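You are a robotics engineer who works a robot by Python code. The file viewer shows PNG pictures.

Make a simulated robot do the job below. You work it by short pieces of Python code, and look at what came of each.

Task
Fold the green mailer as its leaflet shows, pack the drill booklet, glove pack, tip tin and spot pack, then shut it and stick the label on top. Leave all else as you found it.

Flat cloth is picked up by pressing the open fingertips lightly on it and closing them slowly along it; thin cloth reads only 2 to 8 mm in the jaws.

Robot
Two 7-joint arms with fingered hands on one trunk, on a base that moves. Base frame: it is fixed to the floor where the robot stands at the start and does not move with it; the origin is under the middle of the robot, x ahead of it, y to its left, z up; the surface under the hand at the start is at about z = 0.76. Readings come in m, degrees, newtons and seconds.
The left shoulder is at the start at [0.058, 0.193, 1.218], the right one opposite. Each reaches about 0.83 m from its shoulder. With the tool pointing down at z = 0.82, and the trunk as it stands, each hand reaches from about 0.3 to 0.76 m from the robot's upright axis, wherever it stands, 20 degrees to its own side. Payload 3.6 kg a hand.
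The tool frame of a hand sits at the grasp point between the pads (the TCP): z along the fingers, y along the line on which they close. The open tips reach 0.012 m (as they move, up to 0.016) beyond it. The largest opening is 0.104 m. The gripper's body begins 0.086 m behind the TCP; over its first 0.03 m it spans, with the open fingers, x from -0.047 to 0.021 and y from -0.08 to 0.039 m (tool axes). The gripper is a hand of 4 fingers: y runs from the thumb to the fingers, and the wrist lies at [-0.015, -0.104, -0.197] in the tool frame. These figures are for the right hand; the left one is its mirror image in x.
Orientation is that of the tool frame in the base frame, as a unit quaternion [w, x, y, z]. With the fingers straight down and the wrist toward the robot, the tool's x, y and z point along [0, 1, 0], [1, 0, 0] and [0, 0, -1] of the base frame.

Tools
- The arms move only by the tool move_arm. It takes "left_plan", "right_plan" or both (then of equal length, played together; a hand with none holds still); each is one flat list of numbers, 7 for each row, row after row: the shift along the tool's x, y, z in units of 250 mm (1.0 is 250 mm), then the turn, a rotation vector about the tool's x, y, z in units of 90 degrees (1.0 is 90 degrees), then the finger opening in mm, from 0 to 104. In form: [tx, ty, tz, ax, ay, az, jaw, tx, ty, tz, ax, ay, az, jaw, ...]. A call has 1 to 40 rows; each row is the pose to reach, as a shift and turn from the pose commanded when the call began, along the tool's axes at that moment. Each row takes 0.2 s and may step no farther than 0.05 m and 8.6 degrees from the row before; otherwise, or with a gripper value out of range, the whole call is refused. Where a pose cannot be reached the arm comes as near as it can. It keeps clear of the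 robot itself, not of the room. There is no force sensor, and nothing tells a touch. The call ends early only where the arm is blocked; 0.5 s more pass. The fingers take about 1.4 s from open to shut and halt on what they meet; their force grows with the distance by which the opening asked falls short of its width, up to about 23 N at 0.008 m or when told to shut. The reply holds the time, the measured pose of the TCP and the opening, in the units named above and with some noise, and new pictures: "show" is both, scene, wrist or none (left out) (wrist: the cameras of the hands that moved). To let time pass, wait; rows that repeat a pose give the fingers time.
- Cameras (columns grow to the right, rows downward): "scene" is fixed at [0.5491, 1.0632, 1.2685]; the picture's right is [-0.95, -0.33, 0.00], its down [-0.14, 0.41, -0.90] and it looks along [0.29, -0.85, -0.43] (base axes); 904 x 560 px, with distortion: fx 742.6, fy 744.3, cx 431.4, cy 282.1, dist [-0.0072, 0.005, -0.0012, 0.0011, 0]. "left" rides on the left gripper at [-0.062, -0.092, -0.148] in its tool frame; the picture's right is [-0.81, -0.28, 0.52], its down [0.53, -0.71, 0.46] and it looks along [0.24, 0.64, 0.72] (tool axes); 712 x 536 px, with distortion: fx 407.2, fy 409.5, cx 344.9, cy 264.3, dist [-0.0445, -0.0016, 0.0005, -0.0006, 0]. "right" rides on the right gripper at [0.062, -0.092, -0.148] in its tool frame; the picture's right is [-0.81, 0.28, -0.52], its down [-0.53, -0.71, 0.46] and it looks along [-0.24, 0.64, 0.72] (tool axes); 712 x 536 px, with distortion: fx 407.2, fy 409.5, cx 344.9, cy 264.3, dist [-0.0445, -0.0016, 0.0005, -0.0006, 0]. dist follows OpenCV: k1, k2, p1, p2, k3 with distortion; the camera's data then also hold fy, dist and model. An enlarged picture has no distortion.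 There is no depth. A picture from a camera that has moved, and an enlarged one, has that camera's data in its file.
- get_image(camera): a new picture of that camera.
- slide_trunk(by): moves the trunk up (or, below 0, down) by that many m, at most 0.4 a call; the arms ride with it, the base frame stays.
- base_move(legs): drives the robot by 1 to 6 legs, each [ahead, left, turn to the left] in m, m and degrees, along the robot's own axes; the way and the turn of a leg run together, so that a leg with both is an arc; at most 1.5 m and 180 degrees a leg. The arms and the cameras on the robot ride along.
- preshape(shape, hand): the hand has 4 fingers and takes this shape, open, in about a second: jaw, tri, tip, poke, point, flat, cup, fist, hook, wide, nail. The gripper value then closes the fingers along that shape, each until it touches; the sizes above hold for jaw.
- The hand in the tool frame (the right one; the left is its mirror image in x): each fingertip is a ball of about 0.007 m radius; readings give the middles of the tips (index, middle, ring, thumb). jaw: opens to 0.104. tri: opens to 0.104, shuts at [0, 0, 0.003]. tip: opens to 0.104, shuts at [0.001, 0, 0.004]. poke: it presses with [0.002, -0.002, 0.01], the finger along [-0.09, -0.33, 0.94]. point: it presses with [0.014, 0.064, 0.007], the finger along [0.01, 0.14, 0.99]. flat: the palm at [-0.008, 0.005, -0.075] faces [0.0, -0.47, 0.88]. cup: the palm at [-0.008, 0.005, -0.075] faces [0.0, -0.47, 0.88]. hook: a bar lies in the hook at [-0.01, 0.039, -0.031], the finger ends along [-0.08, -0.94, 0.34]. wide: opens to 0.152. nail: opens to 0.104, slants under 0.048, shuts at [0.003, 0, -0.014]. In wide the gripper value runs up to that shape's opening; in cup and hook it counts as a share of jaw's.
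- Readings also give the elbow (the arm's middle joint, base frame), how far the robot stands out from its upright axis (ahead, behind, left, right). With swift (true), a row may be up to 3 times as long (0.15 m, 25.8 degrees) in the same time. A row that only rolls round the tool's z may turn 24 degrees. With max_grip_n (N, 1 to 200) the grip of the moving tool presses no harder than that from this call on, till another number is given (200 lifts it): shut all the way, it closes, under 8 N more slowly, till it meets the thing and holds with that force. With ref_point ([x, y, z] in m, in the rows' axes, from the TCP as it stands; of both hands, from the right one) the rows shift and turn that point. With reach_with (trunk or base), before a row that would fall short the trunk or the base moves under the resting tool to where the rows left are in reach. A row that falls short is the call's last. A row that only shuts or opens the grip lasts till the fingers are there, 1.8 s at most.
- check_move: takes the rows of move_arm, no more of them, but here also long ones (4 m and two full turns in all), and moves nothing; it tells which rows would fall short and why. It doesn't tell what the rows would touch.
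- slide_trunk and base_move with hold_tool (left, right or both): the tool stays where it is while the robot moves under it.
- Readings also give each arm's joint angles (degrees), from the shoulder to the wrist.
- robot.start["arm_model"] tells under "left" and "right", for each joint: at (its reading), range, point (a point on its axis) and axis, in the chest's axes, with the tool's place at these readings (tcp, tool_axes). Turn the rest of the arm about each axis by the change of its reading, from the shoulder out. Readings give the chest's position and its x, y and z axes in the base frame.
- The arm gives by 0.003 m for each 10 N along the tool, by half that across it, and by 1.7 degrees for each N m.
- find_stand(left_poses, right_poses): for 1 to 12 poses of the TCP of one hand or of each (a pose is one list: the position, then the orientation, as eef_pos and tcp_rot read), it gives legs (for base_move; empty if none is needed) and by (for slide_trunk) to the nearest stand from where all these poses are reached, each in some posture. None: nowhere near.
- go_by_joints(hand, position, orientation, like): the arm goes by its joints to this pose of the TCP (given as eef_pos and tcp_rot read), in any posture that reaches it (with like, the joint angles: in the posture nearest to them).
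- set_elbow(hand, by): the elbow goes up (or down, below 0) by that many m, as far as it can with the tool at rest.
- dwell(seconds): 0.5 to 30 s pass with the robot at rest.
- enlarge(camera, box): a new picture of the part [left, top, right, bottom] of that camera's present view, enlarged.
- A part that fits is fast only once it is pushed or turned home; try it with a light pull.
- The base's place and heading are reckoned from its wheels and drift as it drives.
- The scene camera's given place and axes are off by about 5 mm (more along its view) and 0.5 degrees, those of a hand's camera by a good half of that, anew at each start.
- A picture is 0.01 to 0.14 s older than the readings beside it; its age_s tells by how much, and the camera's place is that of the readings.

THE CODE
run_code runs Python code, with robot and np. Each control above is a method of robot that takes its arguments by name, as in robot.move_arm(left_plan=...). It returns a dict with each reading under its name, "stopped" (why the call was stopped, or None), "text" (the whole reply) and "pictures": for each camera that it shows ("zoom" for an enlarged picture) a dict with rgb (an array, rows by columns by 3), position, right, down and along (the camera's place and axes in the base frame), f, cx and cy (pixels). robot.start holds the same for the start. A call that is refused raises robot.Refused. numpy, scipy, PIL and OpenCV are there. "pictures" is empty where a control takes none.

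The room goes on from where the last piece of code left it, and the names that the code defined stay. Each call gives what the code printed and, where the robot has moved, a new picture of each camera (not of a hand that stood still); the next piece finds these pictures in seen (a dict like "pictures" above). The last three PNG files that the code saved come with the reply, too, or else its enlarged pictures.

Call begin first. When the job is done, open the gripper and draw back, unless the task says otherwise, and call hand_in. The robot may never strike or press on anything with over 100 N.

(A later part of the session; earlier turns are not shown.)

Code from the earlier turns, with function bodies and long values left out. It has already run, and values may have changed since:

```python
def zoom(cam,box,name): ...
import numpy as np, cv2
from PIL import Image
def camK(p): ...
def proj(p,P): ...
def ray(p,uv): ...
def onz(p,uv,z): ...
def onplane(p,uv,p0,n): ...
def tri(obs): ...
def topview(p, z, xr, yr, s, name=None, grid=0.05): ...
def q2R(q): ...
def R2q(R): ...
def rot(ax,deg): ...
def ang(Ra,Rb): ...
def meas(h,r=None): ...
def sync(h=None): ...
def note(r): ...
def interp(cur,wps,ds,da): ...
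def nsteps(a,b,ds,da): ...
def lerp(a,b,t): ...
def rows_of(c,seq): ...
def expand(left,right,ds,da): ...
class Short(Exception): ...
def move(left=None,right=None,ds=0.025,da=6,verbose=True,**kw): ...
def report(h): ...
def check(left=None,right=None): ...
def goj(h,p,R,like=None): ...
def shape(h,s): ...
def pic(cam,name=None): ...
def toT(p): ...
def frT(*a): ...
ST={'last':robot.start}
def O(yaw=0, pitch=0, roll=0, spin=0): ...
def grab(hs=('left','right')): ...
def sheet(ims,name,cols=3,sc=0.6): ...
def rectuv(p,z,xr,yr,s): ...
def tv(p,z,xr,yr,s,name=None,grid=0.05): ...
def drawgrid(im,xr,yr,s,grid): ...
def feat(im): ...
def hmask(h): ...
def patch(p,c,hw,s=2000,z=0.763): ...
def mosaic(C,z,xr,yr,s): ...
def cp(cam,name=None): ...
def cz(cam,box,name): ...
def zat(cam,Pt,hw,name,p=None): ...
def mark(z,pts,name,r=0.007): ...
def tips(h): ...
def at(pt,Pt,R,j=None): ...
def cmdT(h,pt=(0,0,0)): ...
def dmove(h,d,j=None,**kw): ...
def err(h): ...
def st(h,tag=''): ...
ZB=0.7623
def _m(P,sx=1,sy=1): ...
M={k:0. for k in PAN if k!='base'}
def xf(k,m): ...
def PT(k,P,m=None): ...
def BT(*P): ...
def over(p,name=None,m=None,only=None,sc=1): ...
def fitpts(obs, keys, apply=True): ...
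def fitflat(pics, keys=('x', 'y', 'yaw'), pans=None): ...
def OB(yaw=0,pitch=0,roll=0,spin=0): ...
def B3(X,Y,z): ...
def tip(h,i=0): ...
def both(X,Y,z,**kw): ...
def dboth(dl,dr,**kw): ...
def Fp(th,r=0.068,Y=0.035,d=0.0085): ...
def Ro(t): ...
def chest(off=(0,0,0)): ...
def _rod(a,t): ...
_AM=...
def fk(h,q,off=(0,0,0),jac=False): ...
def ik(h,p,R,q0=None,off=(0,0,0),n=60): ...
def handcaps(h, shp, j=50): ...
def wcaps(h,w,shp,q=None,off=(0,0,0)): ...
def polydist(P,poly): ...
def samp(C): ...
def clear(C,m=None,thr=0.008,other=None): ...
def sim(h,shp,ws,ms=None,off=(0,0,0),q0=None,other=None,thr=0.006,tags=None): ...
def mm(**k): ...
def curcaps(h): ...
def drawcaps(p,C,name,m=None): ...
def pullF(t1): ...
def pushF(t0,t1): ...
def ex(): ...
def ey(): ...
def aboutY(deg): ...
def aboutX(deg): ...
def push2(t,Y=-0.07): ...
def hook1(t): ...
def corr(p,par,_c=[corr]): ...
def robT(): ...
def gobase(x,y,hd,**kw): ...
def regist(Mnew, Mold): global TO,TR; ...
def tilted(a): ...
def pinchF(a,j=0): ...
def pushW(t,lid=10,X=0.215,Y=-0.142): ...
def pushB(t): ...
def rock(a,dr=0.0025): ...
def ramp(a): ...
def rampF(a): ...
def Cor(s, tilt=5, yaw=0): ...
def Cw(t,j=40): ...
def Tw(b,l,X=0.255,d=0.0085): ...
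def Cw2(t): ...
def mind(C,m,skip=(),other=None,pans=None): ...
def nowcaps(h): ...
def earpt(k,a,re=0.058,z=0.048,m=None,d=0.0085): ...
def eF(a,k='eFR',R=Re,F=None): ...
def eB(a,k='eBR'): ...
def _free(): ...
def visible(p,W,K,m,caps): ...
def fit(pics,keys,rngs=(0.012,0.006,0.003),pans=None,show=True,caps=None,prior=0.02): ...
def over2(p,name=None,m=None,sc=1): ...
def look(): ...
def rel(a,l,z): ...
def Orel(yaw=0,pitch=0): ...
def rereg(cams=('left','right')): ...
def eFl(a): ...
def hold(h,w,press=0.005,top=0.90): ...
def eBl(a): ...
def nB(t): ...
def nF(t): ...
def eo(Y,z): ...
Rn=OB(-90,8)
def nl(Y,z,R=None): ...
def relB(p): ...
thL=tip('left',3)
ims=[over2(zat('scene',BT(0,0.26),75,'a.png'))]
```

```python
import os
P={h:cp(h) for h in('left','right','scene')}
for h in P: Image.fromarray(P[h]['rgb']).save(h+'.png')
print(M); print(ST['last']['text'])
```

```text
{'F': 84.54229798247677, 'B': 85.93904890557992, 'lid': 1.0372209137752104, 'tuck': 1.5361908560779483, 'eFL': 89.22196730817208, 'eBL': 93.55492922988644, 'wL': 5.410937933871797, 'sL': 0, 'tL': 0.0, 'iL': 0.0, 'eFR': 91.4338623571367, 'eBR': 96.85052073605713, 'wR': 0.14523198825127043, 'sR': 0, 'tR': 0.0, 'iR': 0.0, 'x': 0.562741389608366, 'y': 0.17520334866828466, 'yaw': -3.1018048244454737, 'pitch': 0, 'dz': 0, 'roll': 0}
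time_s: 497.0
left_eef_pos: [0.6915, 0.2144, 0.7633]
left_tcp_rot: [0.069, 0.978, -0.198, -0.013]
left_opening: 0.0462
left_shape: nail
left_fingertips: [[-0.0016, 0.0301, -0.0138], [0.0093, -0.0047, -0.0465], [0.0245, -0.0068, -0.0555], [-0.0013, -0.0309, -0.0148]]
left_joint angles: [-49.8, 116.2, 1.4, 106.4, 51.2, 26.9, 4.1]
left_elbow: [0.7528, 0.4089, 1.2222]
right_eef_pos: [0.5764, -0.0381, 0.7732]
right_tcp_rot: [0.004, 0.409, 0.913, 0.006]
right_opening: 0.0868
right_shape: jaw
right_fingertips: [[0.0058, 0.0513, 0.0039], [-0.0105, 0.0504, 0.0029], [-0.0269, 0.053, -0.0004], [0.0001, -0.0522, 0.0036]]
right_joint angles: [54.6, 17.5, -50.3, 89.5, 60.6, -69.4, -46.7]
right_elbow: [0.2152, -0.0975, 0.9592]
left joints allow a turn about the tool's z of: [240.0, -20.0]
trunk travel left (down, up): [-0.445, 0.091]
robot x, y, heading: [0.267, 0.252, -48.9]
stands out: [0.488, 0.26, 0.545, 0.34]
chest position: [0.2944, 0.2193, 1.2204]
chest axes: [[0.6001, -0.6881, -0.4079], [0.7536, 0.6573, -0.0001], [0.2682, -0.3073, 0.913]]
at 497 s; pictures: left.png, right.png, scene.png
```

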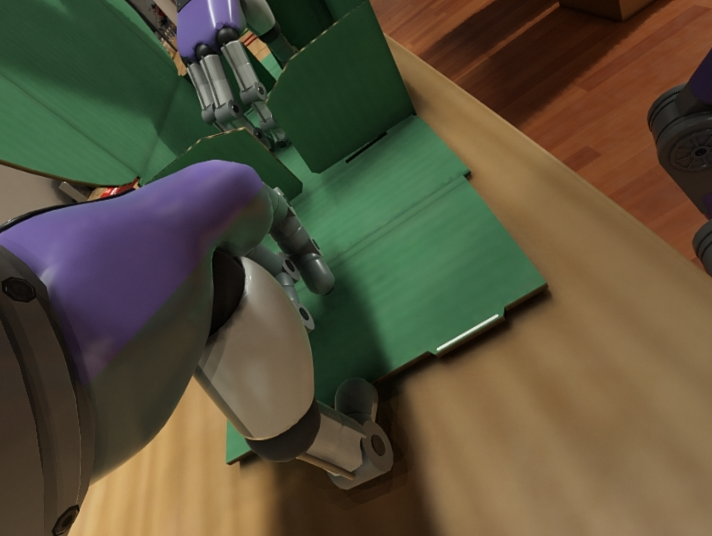

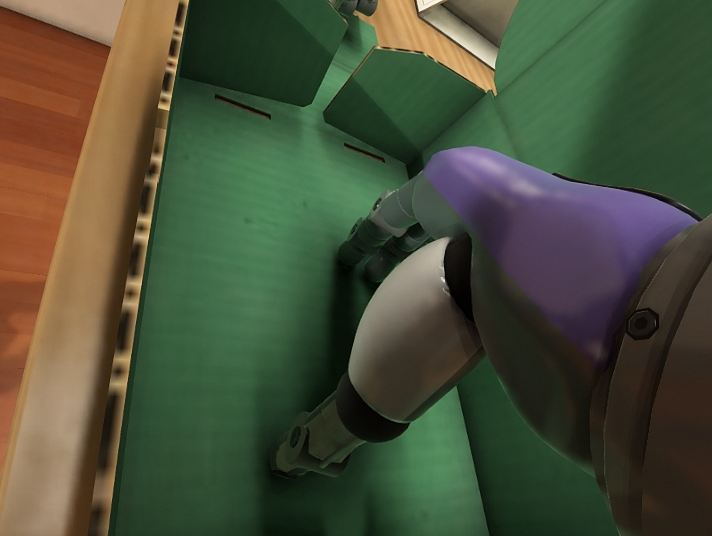

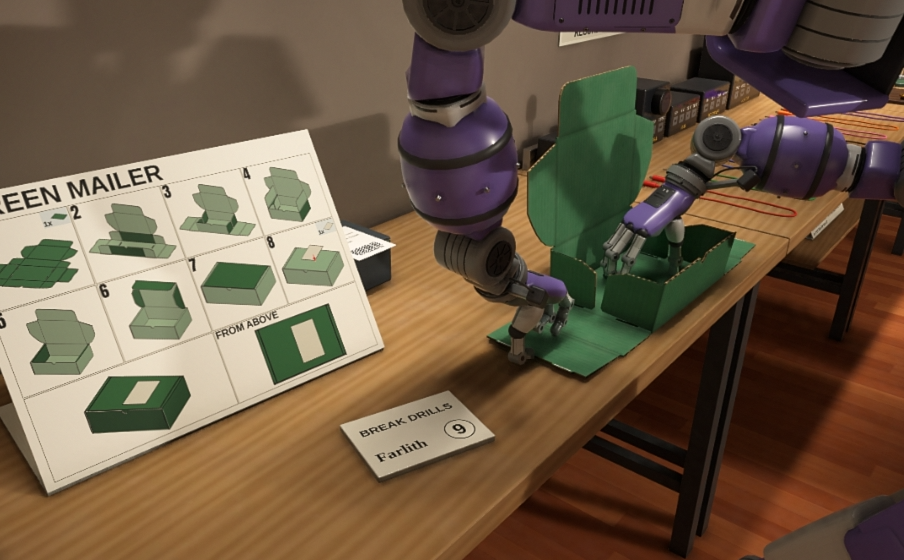

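```python
import inspect
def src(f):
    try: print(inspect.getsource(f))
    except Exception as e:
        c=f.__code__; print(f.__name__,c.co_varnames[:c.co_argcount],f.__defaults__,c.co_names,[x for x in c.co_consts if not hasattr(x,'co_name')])
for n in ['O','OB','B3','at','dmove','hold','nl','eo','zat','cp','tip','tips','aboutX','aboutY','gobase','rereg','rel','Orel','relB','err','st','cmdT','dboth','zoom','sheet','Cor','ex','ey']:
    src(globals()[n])
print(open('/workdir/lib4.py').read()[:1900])
print(thL,Rn)
zat('scene',B3(0,0.285,0.775),0.09,'z1.png')
```

```text
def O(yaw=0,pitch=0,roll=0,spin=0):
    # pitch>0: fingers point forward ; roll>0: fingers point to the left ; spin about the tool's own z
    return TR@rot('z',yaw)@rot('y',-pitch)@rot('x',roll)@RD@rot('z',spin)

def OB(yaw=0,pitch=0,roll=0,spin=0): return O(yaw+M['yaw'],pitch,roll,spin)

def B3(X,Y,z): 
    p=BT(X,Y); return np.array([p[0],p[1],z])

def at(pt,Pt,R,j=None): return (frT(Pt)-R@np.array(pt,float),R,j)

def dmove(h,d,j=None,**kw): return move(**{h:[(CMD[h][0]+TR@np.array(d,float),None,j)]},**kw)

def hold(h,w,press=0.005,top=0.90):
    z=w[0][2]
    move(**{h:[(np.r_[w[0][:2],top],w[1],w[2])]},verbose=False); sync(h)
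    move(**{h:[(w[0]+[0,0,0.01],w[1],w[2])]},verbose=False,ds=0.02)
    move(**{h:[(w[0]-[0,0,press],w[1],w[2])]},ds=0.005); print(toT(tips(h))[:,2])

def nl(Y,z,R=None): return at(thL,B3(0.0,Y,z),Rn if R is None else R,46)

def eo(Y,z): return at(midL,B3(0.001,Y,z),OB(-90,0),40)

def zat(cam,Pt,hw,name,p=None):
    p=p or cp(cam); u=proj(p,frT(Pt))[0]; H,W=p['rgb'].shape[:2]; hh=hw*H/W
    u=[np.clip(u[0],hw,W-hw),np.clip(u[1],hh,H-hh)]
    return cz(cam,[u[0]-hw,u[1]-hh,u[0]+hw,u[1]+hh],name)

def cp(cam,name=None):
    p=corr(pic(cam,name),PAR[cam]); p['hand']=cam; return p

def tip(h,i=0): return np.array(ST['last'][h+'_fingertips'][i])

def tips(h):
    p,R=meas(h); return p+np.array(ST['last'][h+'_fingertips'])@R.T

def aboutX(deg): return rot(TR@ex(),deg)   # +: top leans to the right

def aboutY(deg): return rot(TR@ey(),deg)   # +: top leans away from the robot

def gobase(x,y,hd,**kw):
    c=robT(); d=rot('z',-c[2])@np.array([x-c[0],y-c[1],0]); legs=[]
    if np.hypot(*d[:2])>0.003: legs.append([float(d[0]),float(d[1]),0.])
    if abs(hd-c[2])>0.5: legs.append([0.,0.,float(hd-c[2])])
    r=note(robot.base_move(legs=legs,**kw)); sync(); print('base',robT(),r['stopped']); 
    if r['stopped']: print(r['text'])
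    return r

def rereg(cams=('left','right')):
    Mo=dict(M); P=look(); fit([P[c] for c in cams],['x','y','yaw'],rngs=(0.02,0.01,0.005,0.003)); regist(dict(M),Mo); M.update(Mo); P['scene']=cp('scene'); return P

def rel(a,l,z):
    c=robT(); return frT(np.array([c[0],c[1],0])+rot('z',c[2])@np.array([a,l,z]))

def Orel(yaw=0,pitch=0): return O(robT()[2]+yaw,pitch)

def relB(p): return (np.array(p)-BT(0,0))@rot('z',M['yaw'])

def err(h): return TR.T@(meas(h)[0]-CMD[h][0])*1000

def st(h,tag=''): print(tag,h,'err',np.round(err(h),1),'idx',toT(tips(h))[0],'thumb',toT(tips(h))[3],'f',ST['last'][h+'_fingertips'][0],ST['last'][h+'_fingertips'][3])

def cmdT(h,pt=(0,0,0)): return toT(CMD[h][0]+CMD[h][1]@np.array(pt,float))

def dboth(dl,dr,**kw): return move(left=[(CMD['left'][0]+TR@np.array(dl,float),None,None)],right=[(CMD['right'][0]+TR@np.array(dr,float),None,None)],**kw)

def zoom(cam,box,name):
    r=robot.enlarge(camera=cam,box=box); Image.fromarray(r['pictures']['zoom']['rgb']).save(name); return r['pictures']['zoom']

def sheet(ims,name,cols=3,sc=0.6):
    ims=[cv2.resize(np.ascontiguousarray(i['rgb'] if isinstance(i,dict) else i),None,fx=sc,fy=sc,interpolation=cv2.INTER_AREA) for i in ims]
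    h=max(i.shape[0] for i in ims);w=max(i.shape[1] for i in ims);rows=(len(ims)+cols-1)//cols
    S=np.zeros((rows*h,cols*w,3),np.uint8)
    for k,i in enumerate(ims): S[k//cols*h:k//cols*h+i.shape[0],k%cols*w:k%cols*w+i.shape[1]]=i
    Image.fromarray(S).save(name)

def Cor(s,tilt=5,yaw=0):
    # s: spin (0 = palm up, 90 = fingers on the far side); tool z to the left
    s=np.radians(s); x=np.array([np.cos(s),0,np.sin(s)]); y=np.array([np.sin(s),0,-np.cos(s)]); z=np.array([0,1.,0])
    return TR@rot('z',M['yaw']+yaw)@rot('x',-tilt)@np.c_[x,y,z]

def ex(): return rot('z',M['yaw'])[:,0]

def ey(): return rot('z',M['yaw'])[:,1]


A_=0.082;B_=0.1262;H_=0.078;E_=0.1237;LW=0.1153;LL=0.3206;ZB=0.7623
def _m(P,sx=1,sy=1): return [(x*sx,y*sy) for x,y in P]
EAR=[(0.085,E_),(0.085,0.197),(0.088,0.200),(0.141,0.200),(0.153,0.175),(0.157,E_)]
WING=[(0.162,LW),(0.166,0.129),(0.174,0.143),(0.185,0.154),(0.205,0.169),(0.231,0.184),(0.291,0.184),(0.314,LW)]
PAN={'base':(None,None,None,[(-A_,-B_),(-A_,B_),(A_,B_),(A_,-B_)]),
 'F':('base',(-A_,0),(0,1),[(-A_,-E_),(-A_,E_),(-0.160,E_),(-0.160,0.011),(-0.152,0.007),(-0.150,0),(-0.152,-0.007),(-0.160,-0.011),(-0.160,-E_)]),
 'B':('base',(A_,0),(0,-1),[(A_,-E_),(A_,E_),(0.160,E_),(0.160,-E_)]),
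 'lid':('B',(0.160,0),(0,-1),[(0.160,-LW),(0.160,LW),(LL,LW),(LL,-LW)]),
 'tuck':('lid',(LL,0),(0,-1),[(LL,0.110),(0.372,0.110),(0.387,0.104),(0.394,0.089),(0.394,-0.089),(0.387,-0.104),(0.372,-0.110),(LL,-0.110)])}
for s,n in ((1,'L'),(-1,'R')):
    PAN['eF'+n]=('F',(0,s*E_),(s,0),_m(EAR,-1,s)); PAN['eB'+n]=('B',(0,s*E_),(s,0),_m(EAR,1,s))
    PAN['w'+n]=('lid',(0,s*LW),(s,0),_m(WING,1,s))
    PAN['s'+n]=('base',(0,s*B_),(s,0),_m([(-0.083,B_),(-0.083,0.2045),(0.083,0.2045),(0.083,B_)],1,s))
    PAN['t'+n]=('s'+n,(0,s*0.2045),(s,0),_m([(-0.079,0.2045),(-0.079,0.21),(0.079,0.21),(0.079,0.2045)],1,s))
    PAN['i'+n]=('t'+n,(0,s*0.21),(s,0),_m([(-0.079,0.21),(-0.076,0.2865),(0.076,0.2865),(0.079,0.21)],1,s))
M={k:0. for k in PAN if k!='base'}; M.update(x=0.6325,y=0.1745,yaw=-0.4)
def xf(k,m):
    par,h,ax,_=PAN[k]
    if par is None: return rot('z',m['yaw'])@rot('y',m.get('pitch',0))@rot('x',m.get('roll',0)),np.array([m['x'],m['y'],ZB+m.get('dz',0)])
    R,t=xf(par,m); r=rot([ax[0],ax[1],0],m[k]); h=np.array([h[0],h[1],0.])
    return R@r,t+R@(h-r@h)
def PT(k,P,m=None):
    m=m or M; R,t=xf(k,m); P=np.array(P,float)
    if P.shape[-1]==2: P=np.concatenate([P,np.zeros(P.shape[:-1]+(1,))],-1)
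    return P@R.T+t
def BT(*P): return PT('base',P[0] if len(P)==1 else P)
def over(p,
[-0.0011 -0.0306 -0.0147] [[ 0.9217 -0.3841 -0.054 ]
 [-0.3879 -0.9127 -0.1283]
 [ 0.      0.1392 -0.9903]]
at 497 s; pictures: z1.png
```

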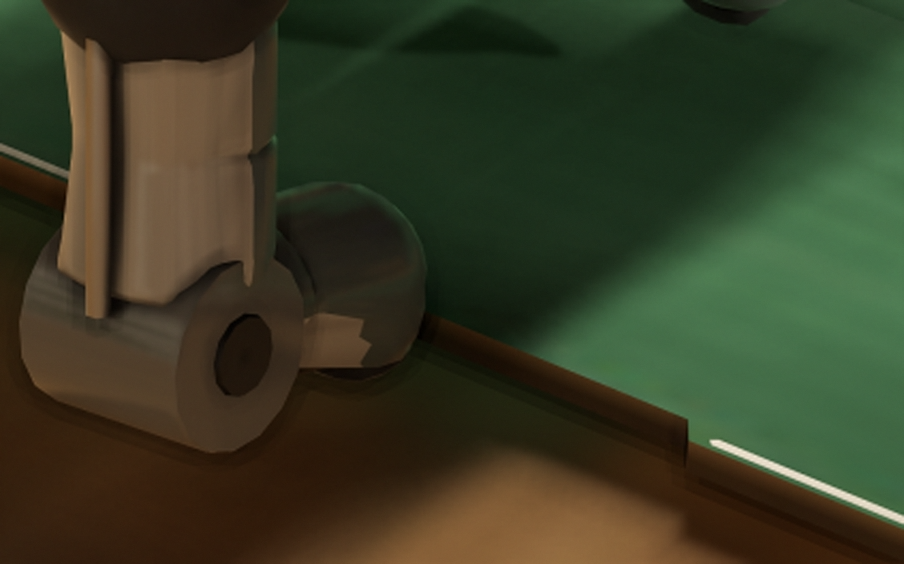

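```python
ims=[]
for Y,z in [(0.2848,0.780),(0.2845,0.784),(0.284,0.789),(0.283,0.795)]:
    move(left=[nl(Y,z)],ds=0.002,verbose=False); st('left',z)
    ims.append(zat('scene',B3(-0.02,0.28,0.775),60,None))
sheet(ims,'s.png',cols=2,sc=0.7)
```

```text
0.78 left err [ 1.9  4.5 -2.1] idx [0.5762 0.4039 0.7854] thumb [0.5799 0.4644 0.778 ] f [-0.0016, 0.0301, -0.0138] [-0.0013, -0.0309, -0.0148]
Traceback (most recent call last):
  File "code88", line 4, in <module>
    ims.append(zat('scene',B3(-0.02,0.28,0.775),60,None))
               ~~~^^^^^^^^^^^^^^^^^^^^^^^^^^^^^^^^^^^^^^
  File "code10", line 11, in zat
    return cz(cam,[u[0]-hw,u[1]-hh,u[0]+hw,u[1]+hh],name)
  File "code10", line 7, in cz
    p=corr(zoom(cam,[int(b) for b in box],name),PAR[cam]); p['hand']=cam; return p
           ~~~~^^^^^^^^^^^^^^^^^^^^^^^^^^^^^^^^
  File "code2", line 3, in zoom
    r=robot.enlarge(camera=cam,box=box); Image.fromarray(r['pictures']['zoom']['rgb']).save(name); return r['pictures']['zoom']
                                         ~~~~~~~~~~~~~~~~~~~~~~~~~~~~~~~~~~~~~~~~~~~~~~~~~~^^^^^^
ValueError: unknown file extension:
at 498 s; pictures: scene, left, 579_zoom.png
```

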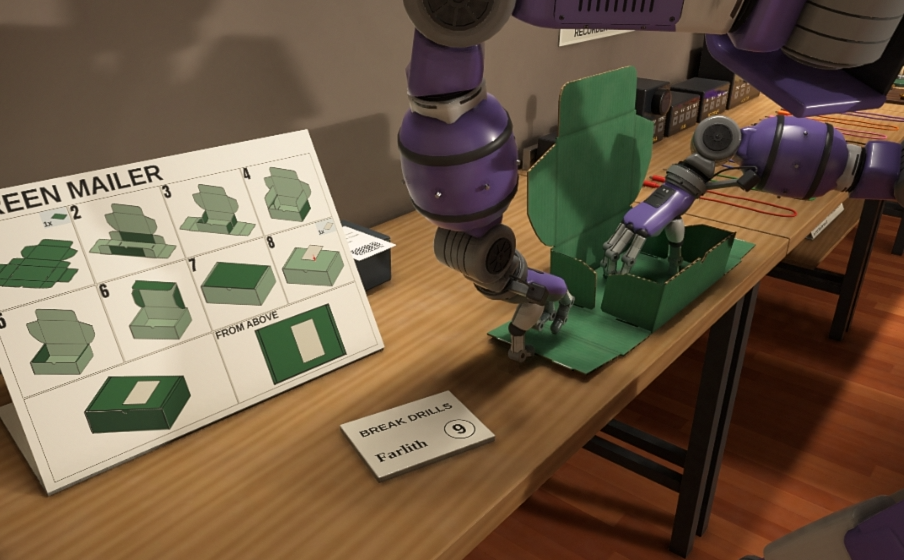

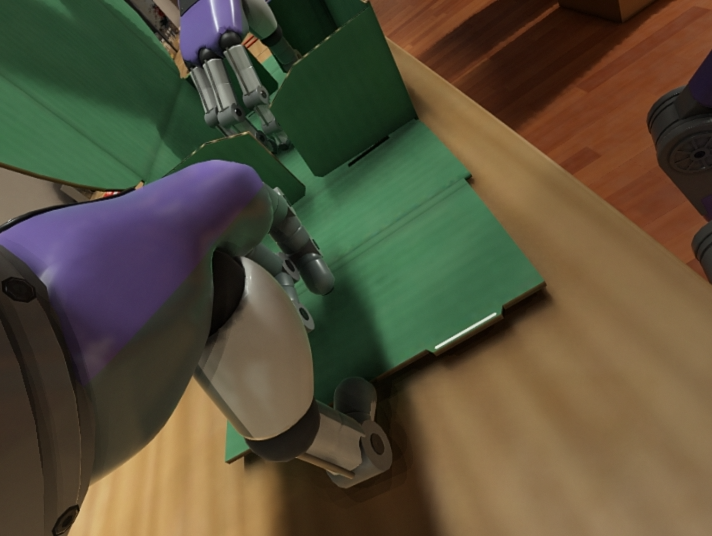

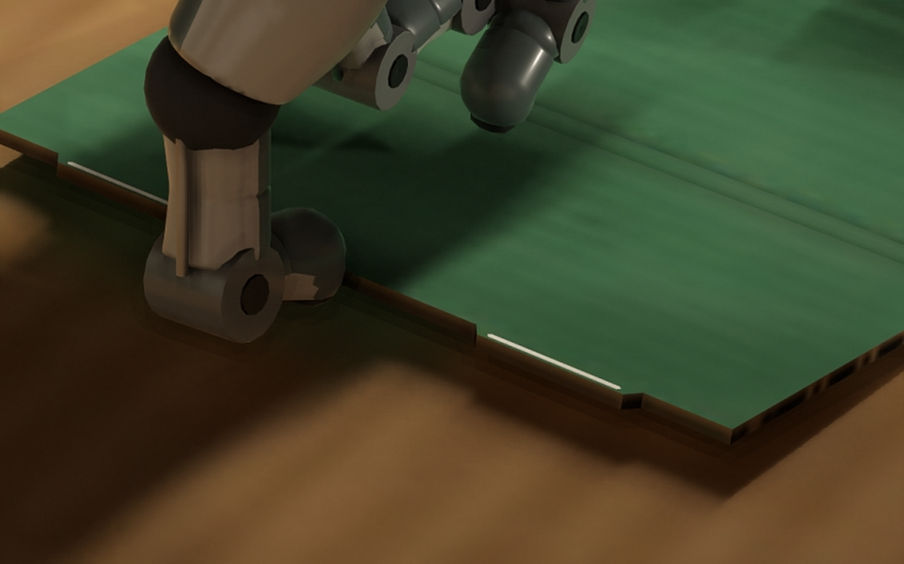

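```python
ims=[]
for Y,z in [(0.2848,0.784),(0.2846,0.788),(0.2842,0.792),(0.2835,0.797)]:
    move(left=[nl(Y,z)],ds=0.002,verbose=False); st('left',z)
    ims.append(zat('scene',B3(-0.02,0.28,0.775),70,'tmp.png'))
os.remove('tmp.png')
sheet(ims,'s.png',cols=2,sc=0.7)
```

```text
0.784 left err [ 0.9  3.  -0.7] idx [0.5753 0.4025 0.7909] thumb [0.5789 0.4629 0.7833] f [-0.0016, 0.0301, -0.0138] [-0.0013, -0.0309, -0.0148]
0.788 left err [ 2.1  2.5 -2. ] idx [0.5764 0.4018 0.7936] thumb [0.5804 0.4622 0.7852] f [-0.0016, 0.0301, -0.0138] [-0.001, -0.031, -0.014]
0.792 left err [ 1.8  2.1 -1.3] idx [0.5761 0.401  0.7983] thumb [0.5804 0.4616 0.7907] f [-0.0016, 0.0301, -0.0138] [-0.0007, -0.0311, -0.0148]
0.797 left err [ 1.7  0.3 -0.7] idx [0.576  0.3985 0.8039] thumb [0.5802 0.4591 0.7962] f [-0.0016, 0.0301, -0.0138] [-0.0007, -0.0311, -0.0148]
at 502 s; pictures: scene, left, s.png
```

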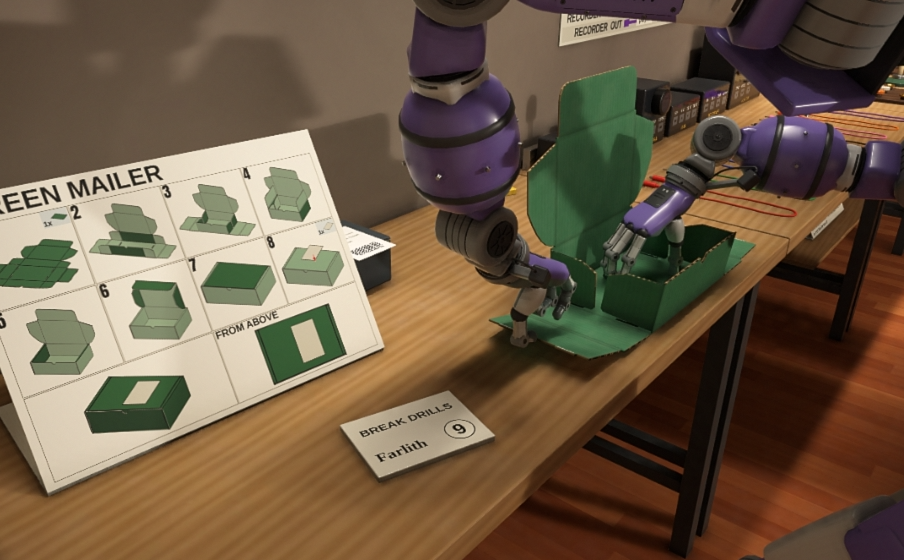

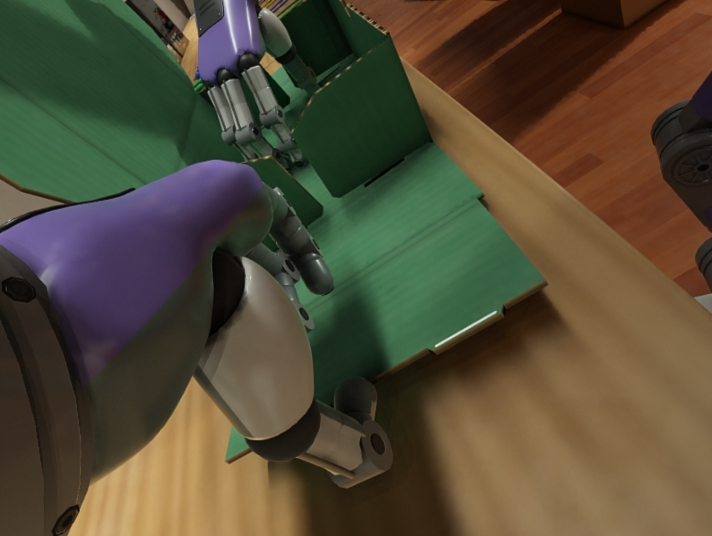

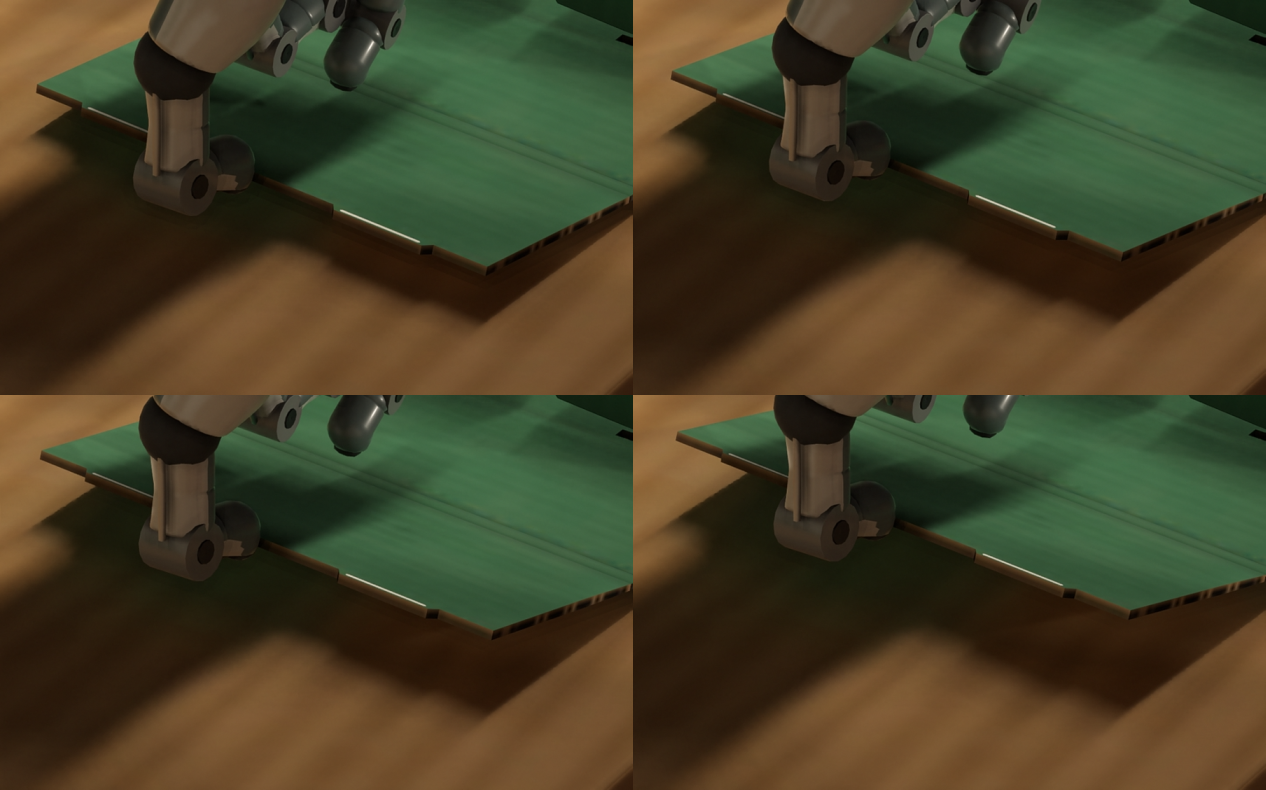

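```python
P=look(); M.update(sL=3,tL=7,iL=7); fit([P['left'],P['scene']],['x','y','yaw','sL','tL','iL'],rngs=(0.008,0.005,0.003))
print(PT('iL',(0,0.2865)))
move(left=[nl(0.303,0.795)],ds=0.004); P=look()
fit([P['left'],P['scene']],['x','y','yaw','sL','tL','iL'],rngs=(0.012,0.006,0.003)); print(PT('iL',(0,0.2865)),relB(PT('iL',(0,0.2865))))
z=zat('scene',B3(-0.02,0.24,0.775),110,'z.png'); over2(z,'z.png')
```

```text
fit {'x': 0.5614, 'y': 0.1747, 'yaw': -3.4, 'sL': 4.5, 'tL': 25.7, 'iL': -14.1} med 0.74 {'F': 68, 'eFL': 77, 'eBL': 34, 'sL': 30, 'tL': 1, 'iL': 81, 'eFR': 34, 'eBR': 24, 'wR': 66, 'iR': 25, 'tuck': 67, 'wL': 43, 'sR': 15, 'tR': 1}
[0.5783 0.4567 0.7925]
left T [0.581  0.445  0.7831] err mm [ 2.1  0.2 -1.6] ang 0.2 open 0.0455 J [-40.5, 116.2, -7.9, 108.2, 48.3, 29.2, 6.8]
fit {'x': 0.5617, 'y': 0.1759, 'yaw': -3.7, 'sL': -2.3, 'tL': 3.7, 'iL': 2.2} med 0.82 {'F': 61, 'eFL': 76, 'eBL': 42, 'sL': 30, 'tL': 2, 'iL': 72, 'eFR': 29, 'eBR': 23, 'wR': 64, 'iR': 25, 'tuck': 67, 'wL': 43, 'sR': 15, 'tR': 1}
[0.58   0.4616 0.7641] [0.     0.2863 0.0018]
at 504 s; pictures: scene, left, z.png
```

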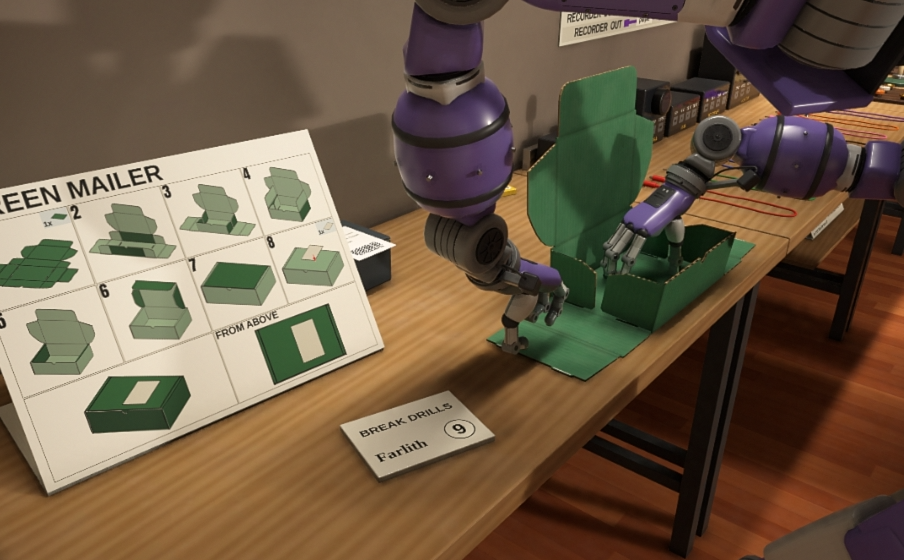

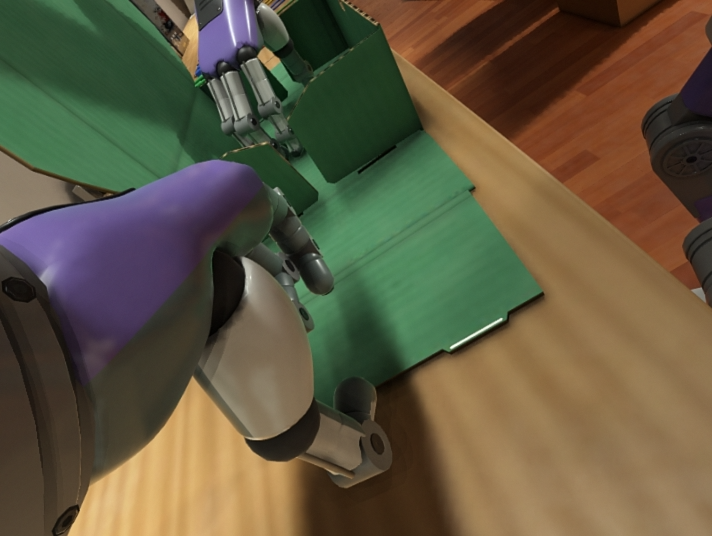

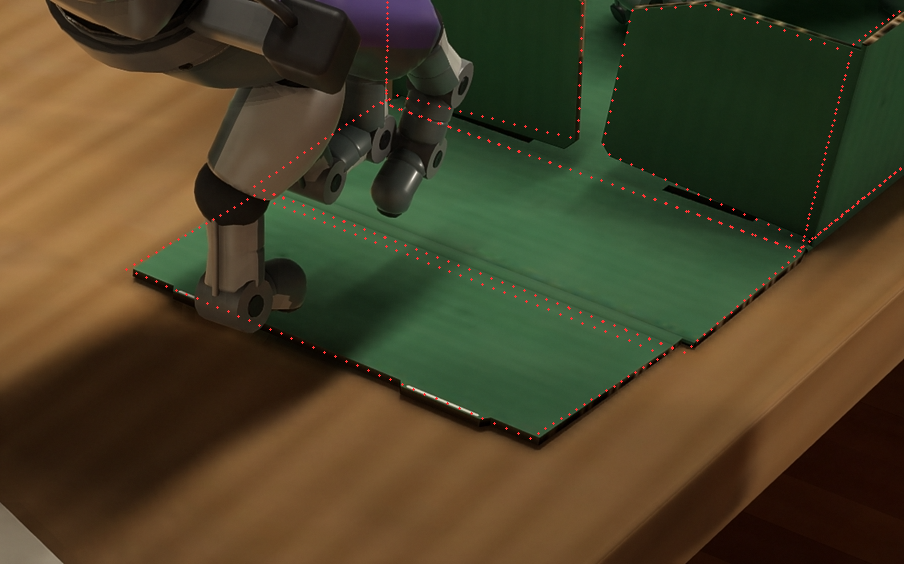

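```python
M.update(sL=0,tL=0,iL=0)
def ms_(n,s,t): return {'s'+n:s,'t'+n:t/2,'i'+n:t/2}
def nlp(s,t,pitch,dY=-0.001,dz=0.005):
    e=relB(PT('iL',(0,0.2865),mm(**ms_('L',s,t))))
    return at(thL,B3(0,e[1]+dY,e[2]+ZB+dz),OB(-90,pitch),46)
path=[(0.5,2,8),(1,5,8),(2,10,8),(4,16,10),(5,25,13),(6,35,16),(7,45,19),(8,55,22),(9,65,25),(10,75,25),(20,75,25),(40,65,20)]
sim('left','nail',[nlp(*p) for p in path],[ms_('L',*p[:2]) for p in path],other=nowcaps('right'),tags=path)
print(_AM['left']['rg'])
```

```text
(0.5, 2, 8) ok [-51 116   3 106  49  26   5] {'iL:th': -4, 'table:th': 2}
(1, 5, 8) ok [-49 116   1 107  49  26   6] {'iL:th': -4}
(2, 10, 8) ok [-45 116  -1 109  48  26   7] {'iL:th': -4}
(4, 16, 10) ok [-41 115  -5 110  47  27   8] {'iL:th': -4}
(5, 25, 13) ok [-37 115  -8 111  46  30   9] {'iL:th': -4}
(6, 35, 16) ok [-34 114 -10 112  45  32  10] {'iL:th': -4}
(7, 45, 19) ok [-31 114 -10 113  45  34  11] {'iL:th': -4}
(8, 55, 22) ok [-31 113  -9 114  45  36  11] {'iL:th': -4}
(9, 65, 25) ok [-32 112  -7 115  44  36  12] {'iL:th': -4}
(10, 75, 25) ok [-33 112  -4 116  46  34  12] {'iL:th': -4}
(20, 75, 25) ok [-31 113  -2 119  47  30  12] {'iL:th': -4}
(40, 65, 20) ok [-27 116   2 125  52  19  13] {'iL:th': -4}
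[[ -66.  170.]
 [ -23.  147.]
 [-147.  147.]
 [   2.  144.]
 [-164.  164.]
 [-115.  115.]
 [-172.  172.]]
at 504 s; pictures: none, as the robot has not moved
```

```python
Rn=OB(-90,8)
move(left=[nl(0.303,0.780)],verbose=False); sync('left')
move(left=[nl(0.302,0.7683)],ds=0.003,verbose=False); st('left')
move(left=[nl(0.292,0.7683),nl(0.285,0.7683)],ds=0.002,verbose=False); st('left')
ims=[zat('scene',B3(-0.02,0.27,0.785),80,'/tmp/t.png')]
for p in path[:4]:
    move(left=[nlp(*p,dY=-0.0018)],ds=0.002,da=1,verbose=False); st('left',p)
    if p[1]>2: ims.append(zat('scene',B3(-0.02,0.27,0.785),80,'/tmp/t.png'))
sheet(ims,'s.png',cols=2,sc=0.7)
```

```text
left err [-2.   1.5  0.4] idx [0.5746 0.4188 0.7763] thumb [0.5794 0.4793 0.7686] f [-0.0016, 0.0301, -0.0138] [-0.0007, -0.0311, -0.0148]
 left err [-0.7  1.6 -0.1] idx [0.5748 0.4018 0.7756] thumb [0.5792 0.4639 0.7675] f [-0.0016, 0.0301, -0.0138] [-0.0012, -0.0327, -0.0141]
(0.5, 2, 8) left err [-0.4  3.2 -1.3] idx [0.5751 0.403  0.7777] thumb [0.5787 0.464  0.7688] f [-0.0016, 0.0301, -0.0138] [-0.002, -0.0316, -0.0134]
(1, 5, 8) left err [-1.6  1.8 -2.6] idx [0.574  0.4013 0.7819] thumb [0.5782 0.4617 0.7749] f [-0.0016, 0.0301, -0.0138] [-0.0011, -0.0308, -0.0152]
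(2, 10, 8) left err [-1.   2.1 -1.7] idx [0.5745 0.4002 0.7924] thumb [0.579  0.4603 0.7857] f [-0.0016, 0.0301, -0.0138] [-0.0008, -0.0305, -0.0155]
(4, 16, 10) left err [-0.9  2.1 -0.4] idx [0.5742 0.3974 0.8092] thumb [0.5792 0.4572 0.8006] f [-0.0016, 0.0301, -0.0138] [-0.0008, -0.0305, -0.0155]
at 514 s; pictures: scene, left, t.png, s.png
```

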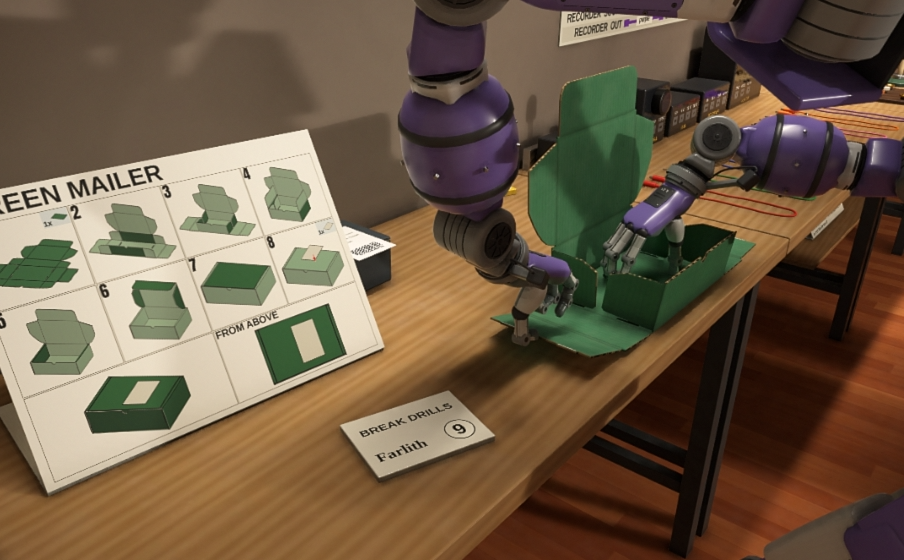

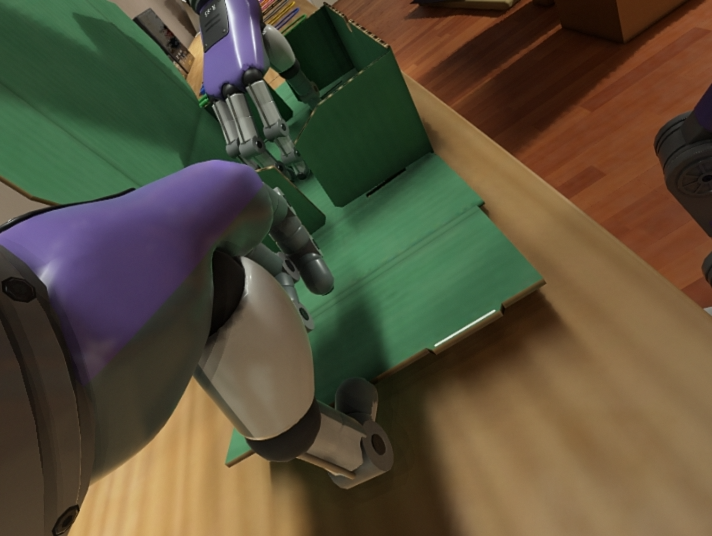

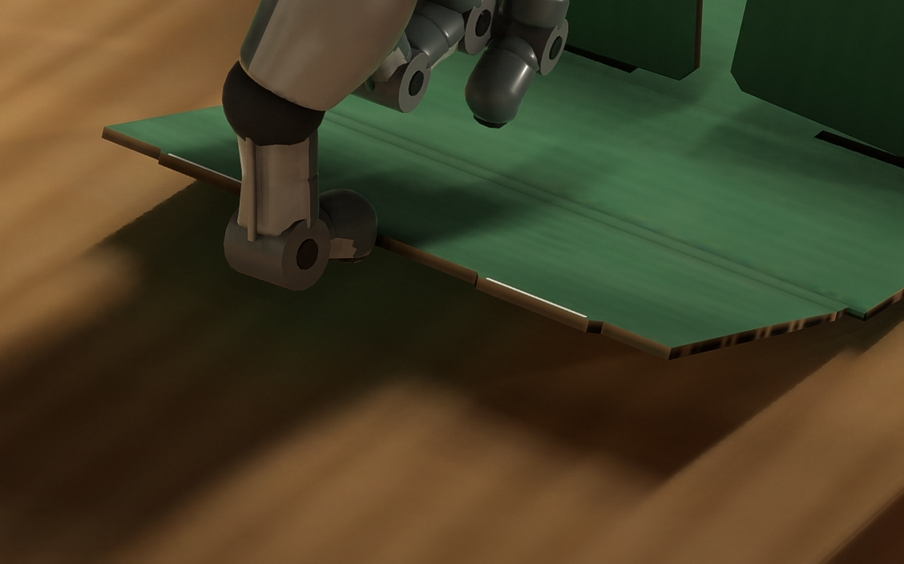

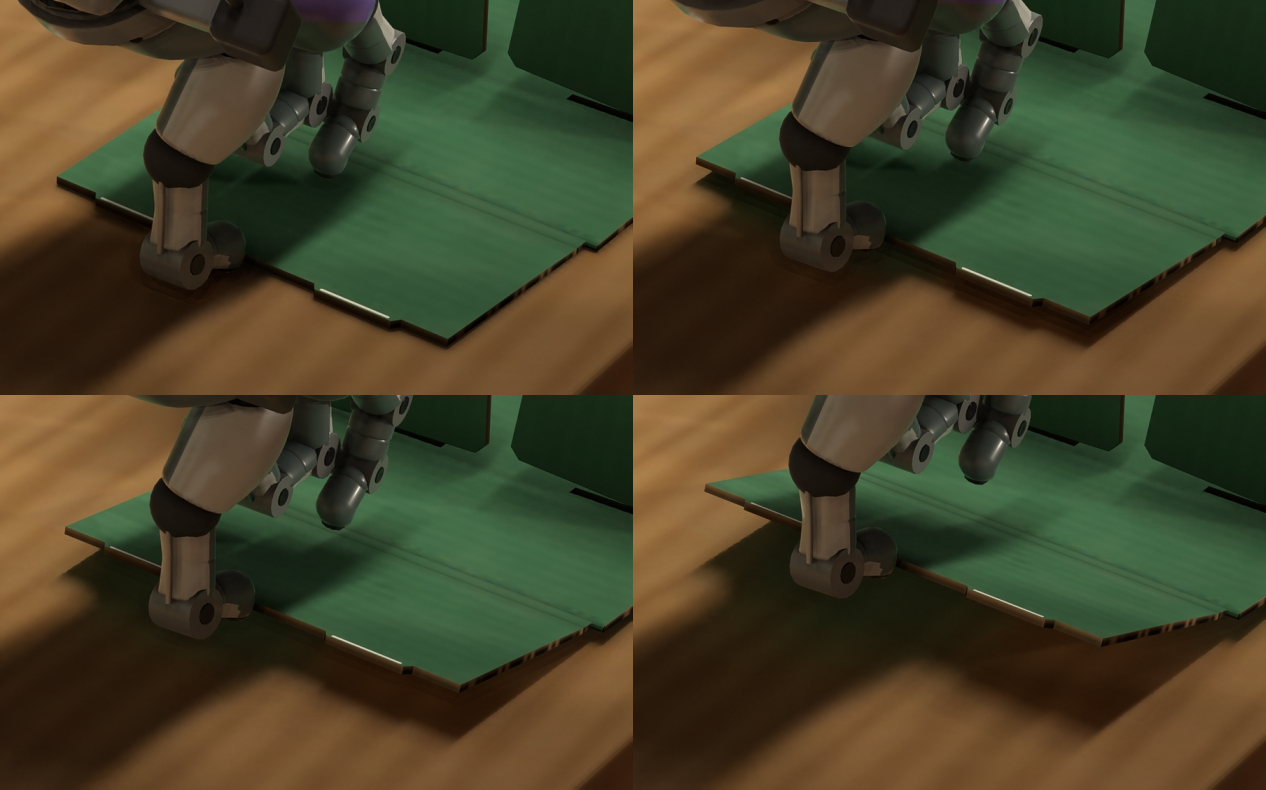

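```python
ims=[]
for p in path[4:8]:
    move(left=[nlp(*p,dY=-0.0018)],ds=0.003,da=1,verbose=False); st('left',p)
    ims.append(zat('scene',B3(-0.02,0.25,0.81),90,'/tmp/t.png'))
sheet(ims,'s.png',cols=2,sc=0.7)
```

```text
(5, 25, 13) left err [-0.7  1.8 -1.3] idx [0.574  0.3917 0.8253] thumb [0.579  0.451  0.8138] f [-0.0016, 0.0301, -0.0138] [-0.0008, -0.0305, -0.0155]
(6, 35, 16) left err [-0.1  2.1 -0.9] idx [0.5743 0.3839 0.8427] thumb [0.5789 0.4426 0.828 ] f [-0.0016, 0.0301, -0.0138] [-0.0008, -0.0305, -0.0155]
(7, 45, 19) left err [-0.2  2.6 -2.1] idx [0.5735 0.3744 0.8566] thumb [0.5781 0.4321 0.8386] f [-0.0016, 0.0301, -0.0138] [-0.0008, -0.0305, -0.0155]
(8, 55, 22) left err [-1.   1.3 -0.6] idx [0.572  0.3612 0.8707] thumb [0.5764 0.418  0.8499] f [-0.0016, 0.0301, -0.0138] [-0.0008, -0.0305, -0.0155]
at 520 s; pictures: scene, left, t.png, s.png
```

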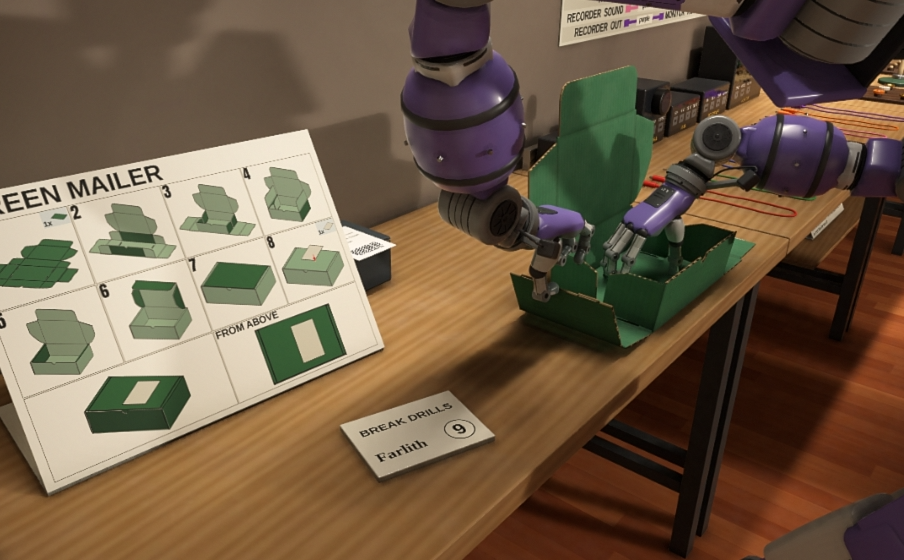

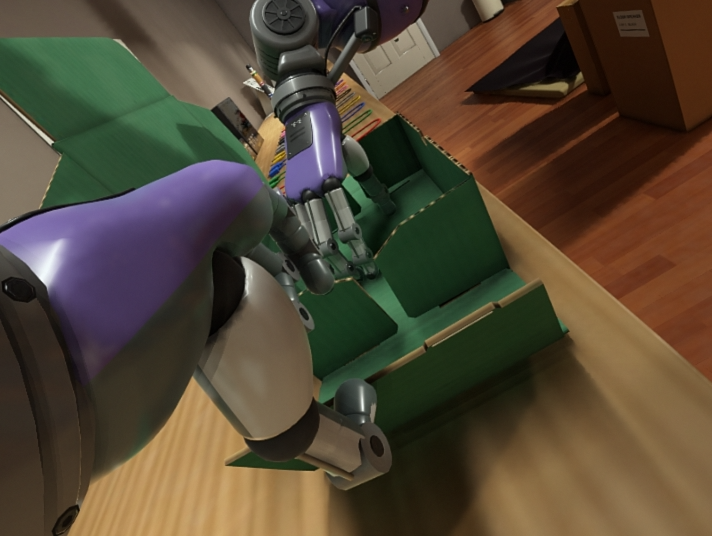

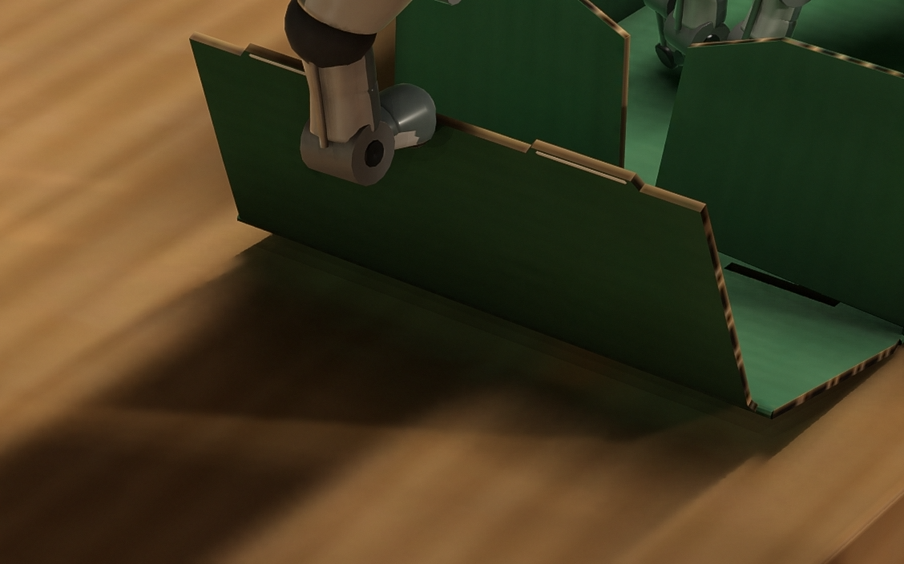

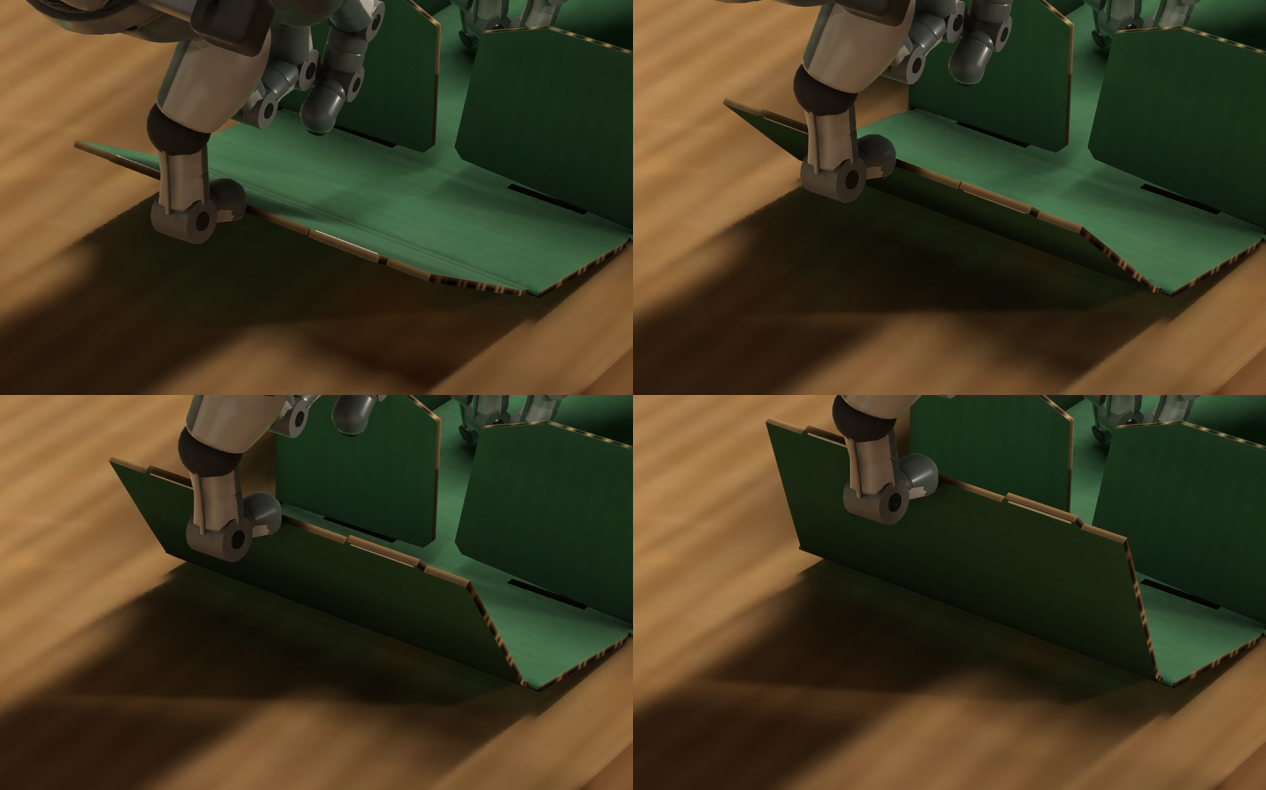

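```python
ims=[]
for p,dz in [((9,65,25),0.003),((10,75,27),0.0),((10,82,27),-0.004),((10,88,27),-0.008)]:
    move(left=[nlp(*p,dY=0.0,dz=dz)],ds=0.003,da=1,verbose=False); st('left',p)
    ims.append(zat('scene',B3(-0.02,0.22,0.82),100,'/tmp/t.png'))
sheet(ims,'s.png',cols=2,sc=0.7)
```

```text
(9, 65, 25) left err [-1.2  1.  -0.3] idx [0.5711 0.3498 0.8791] thumb [0.5738 0.4048 0.8542] f [-0.0016, 0.0301, -0.0138] [-0.0024, -0.0303, -0.0141]
(10, 75, 27) left err [-1.4  1.1 -1.2] idx [0.57   0.3358 0.8817] thumb [0.575  0.3906 0.8552] f [-0.0016, 0.0301, -0.0138] [-0.0002, -0.031, -0.0149]
(10, 82, 27) left err [-0.8  1.1 -0.2] idx [0.57   0.3262 0.8791] thumb [0.5735 0.3803 0.8531] f [-0.0016, 0.0301, -0.0138] [-0.0016, -0.03, -0.015]
(10, 88, 27) left err [-0.3  0.4 -1.1] idx [0.57   0.3174 0.8737] thumb [0.5741 0.3724 0.8472] f [-0.0016, 0.0301, -0.0138] [-0.0009, -0.0311, -0.015]
at 526 s; pictures: scene, left, t.png, s.png
```

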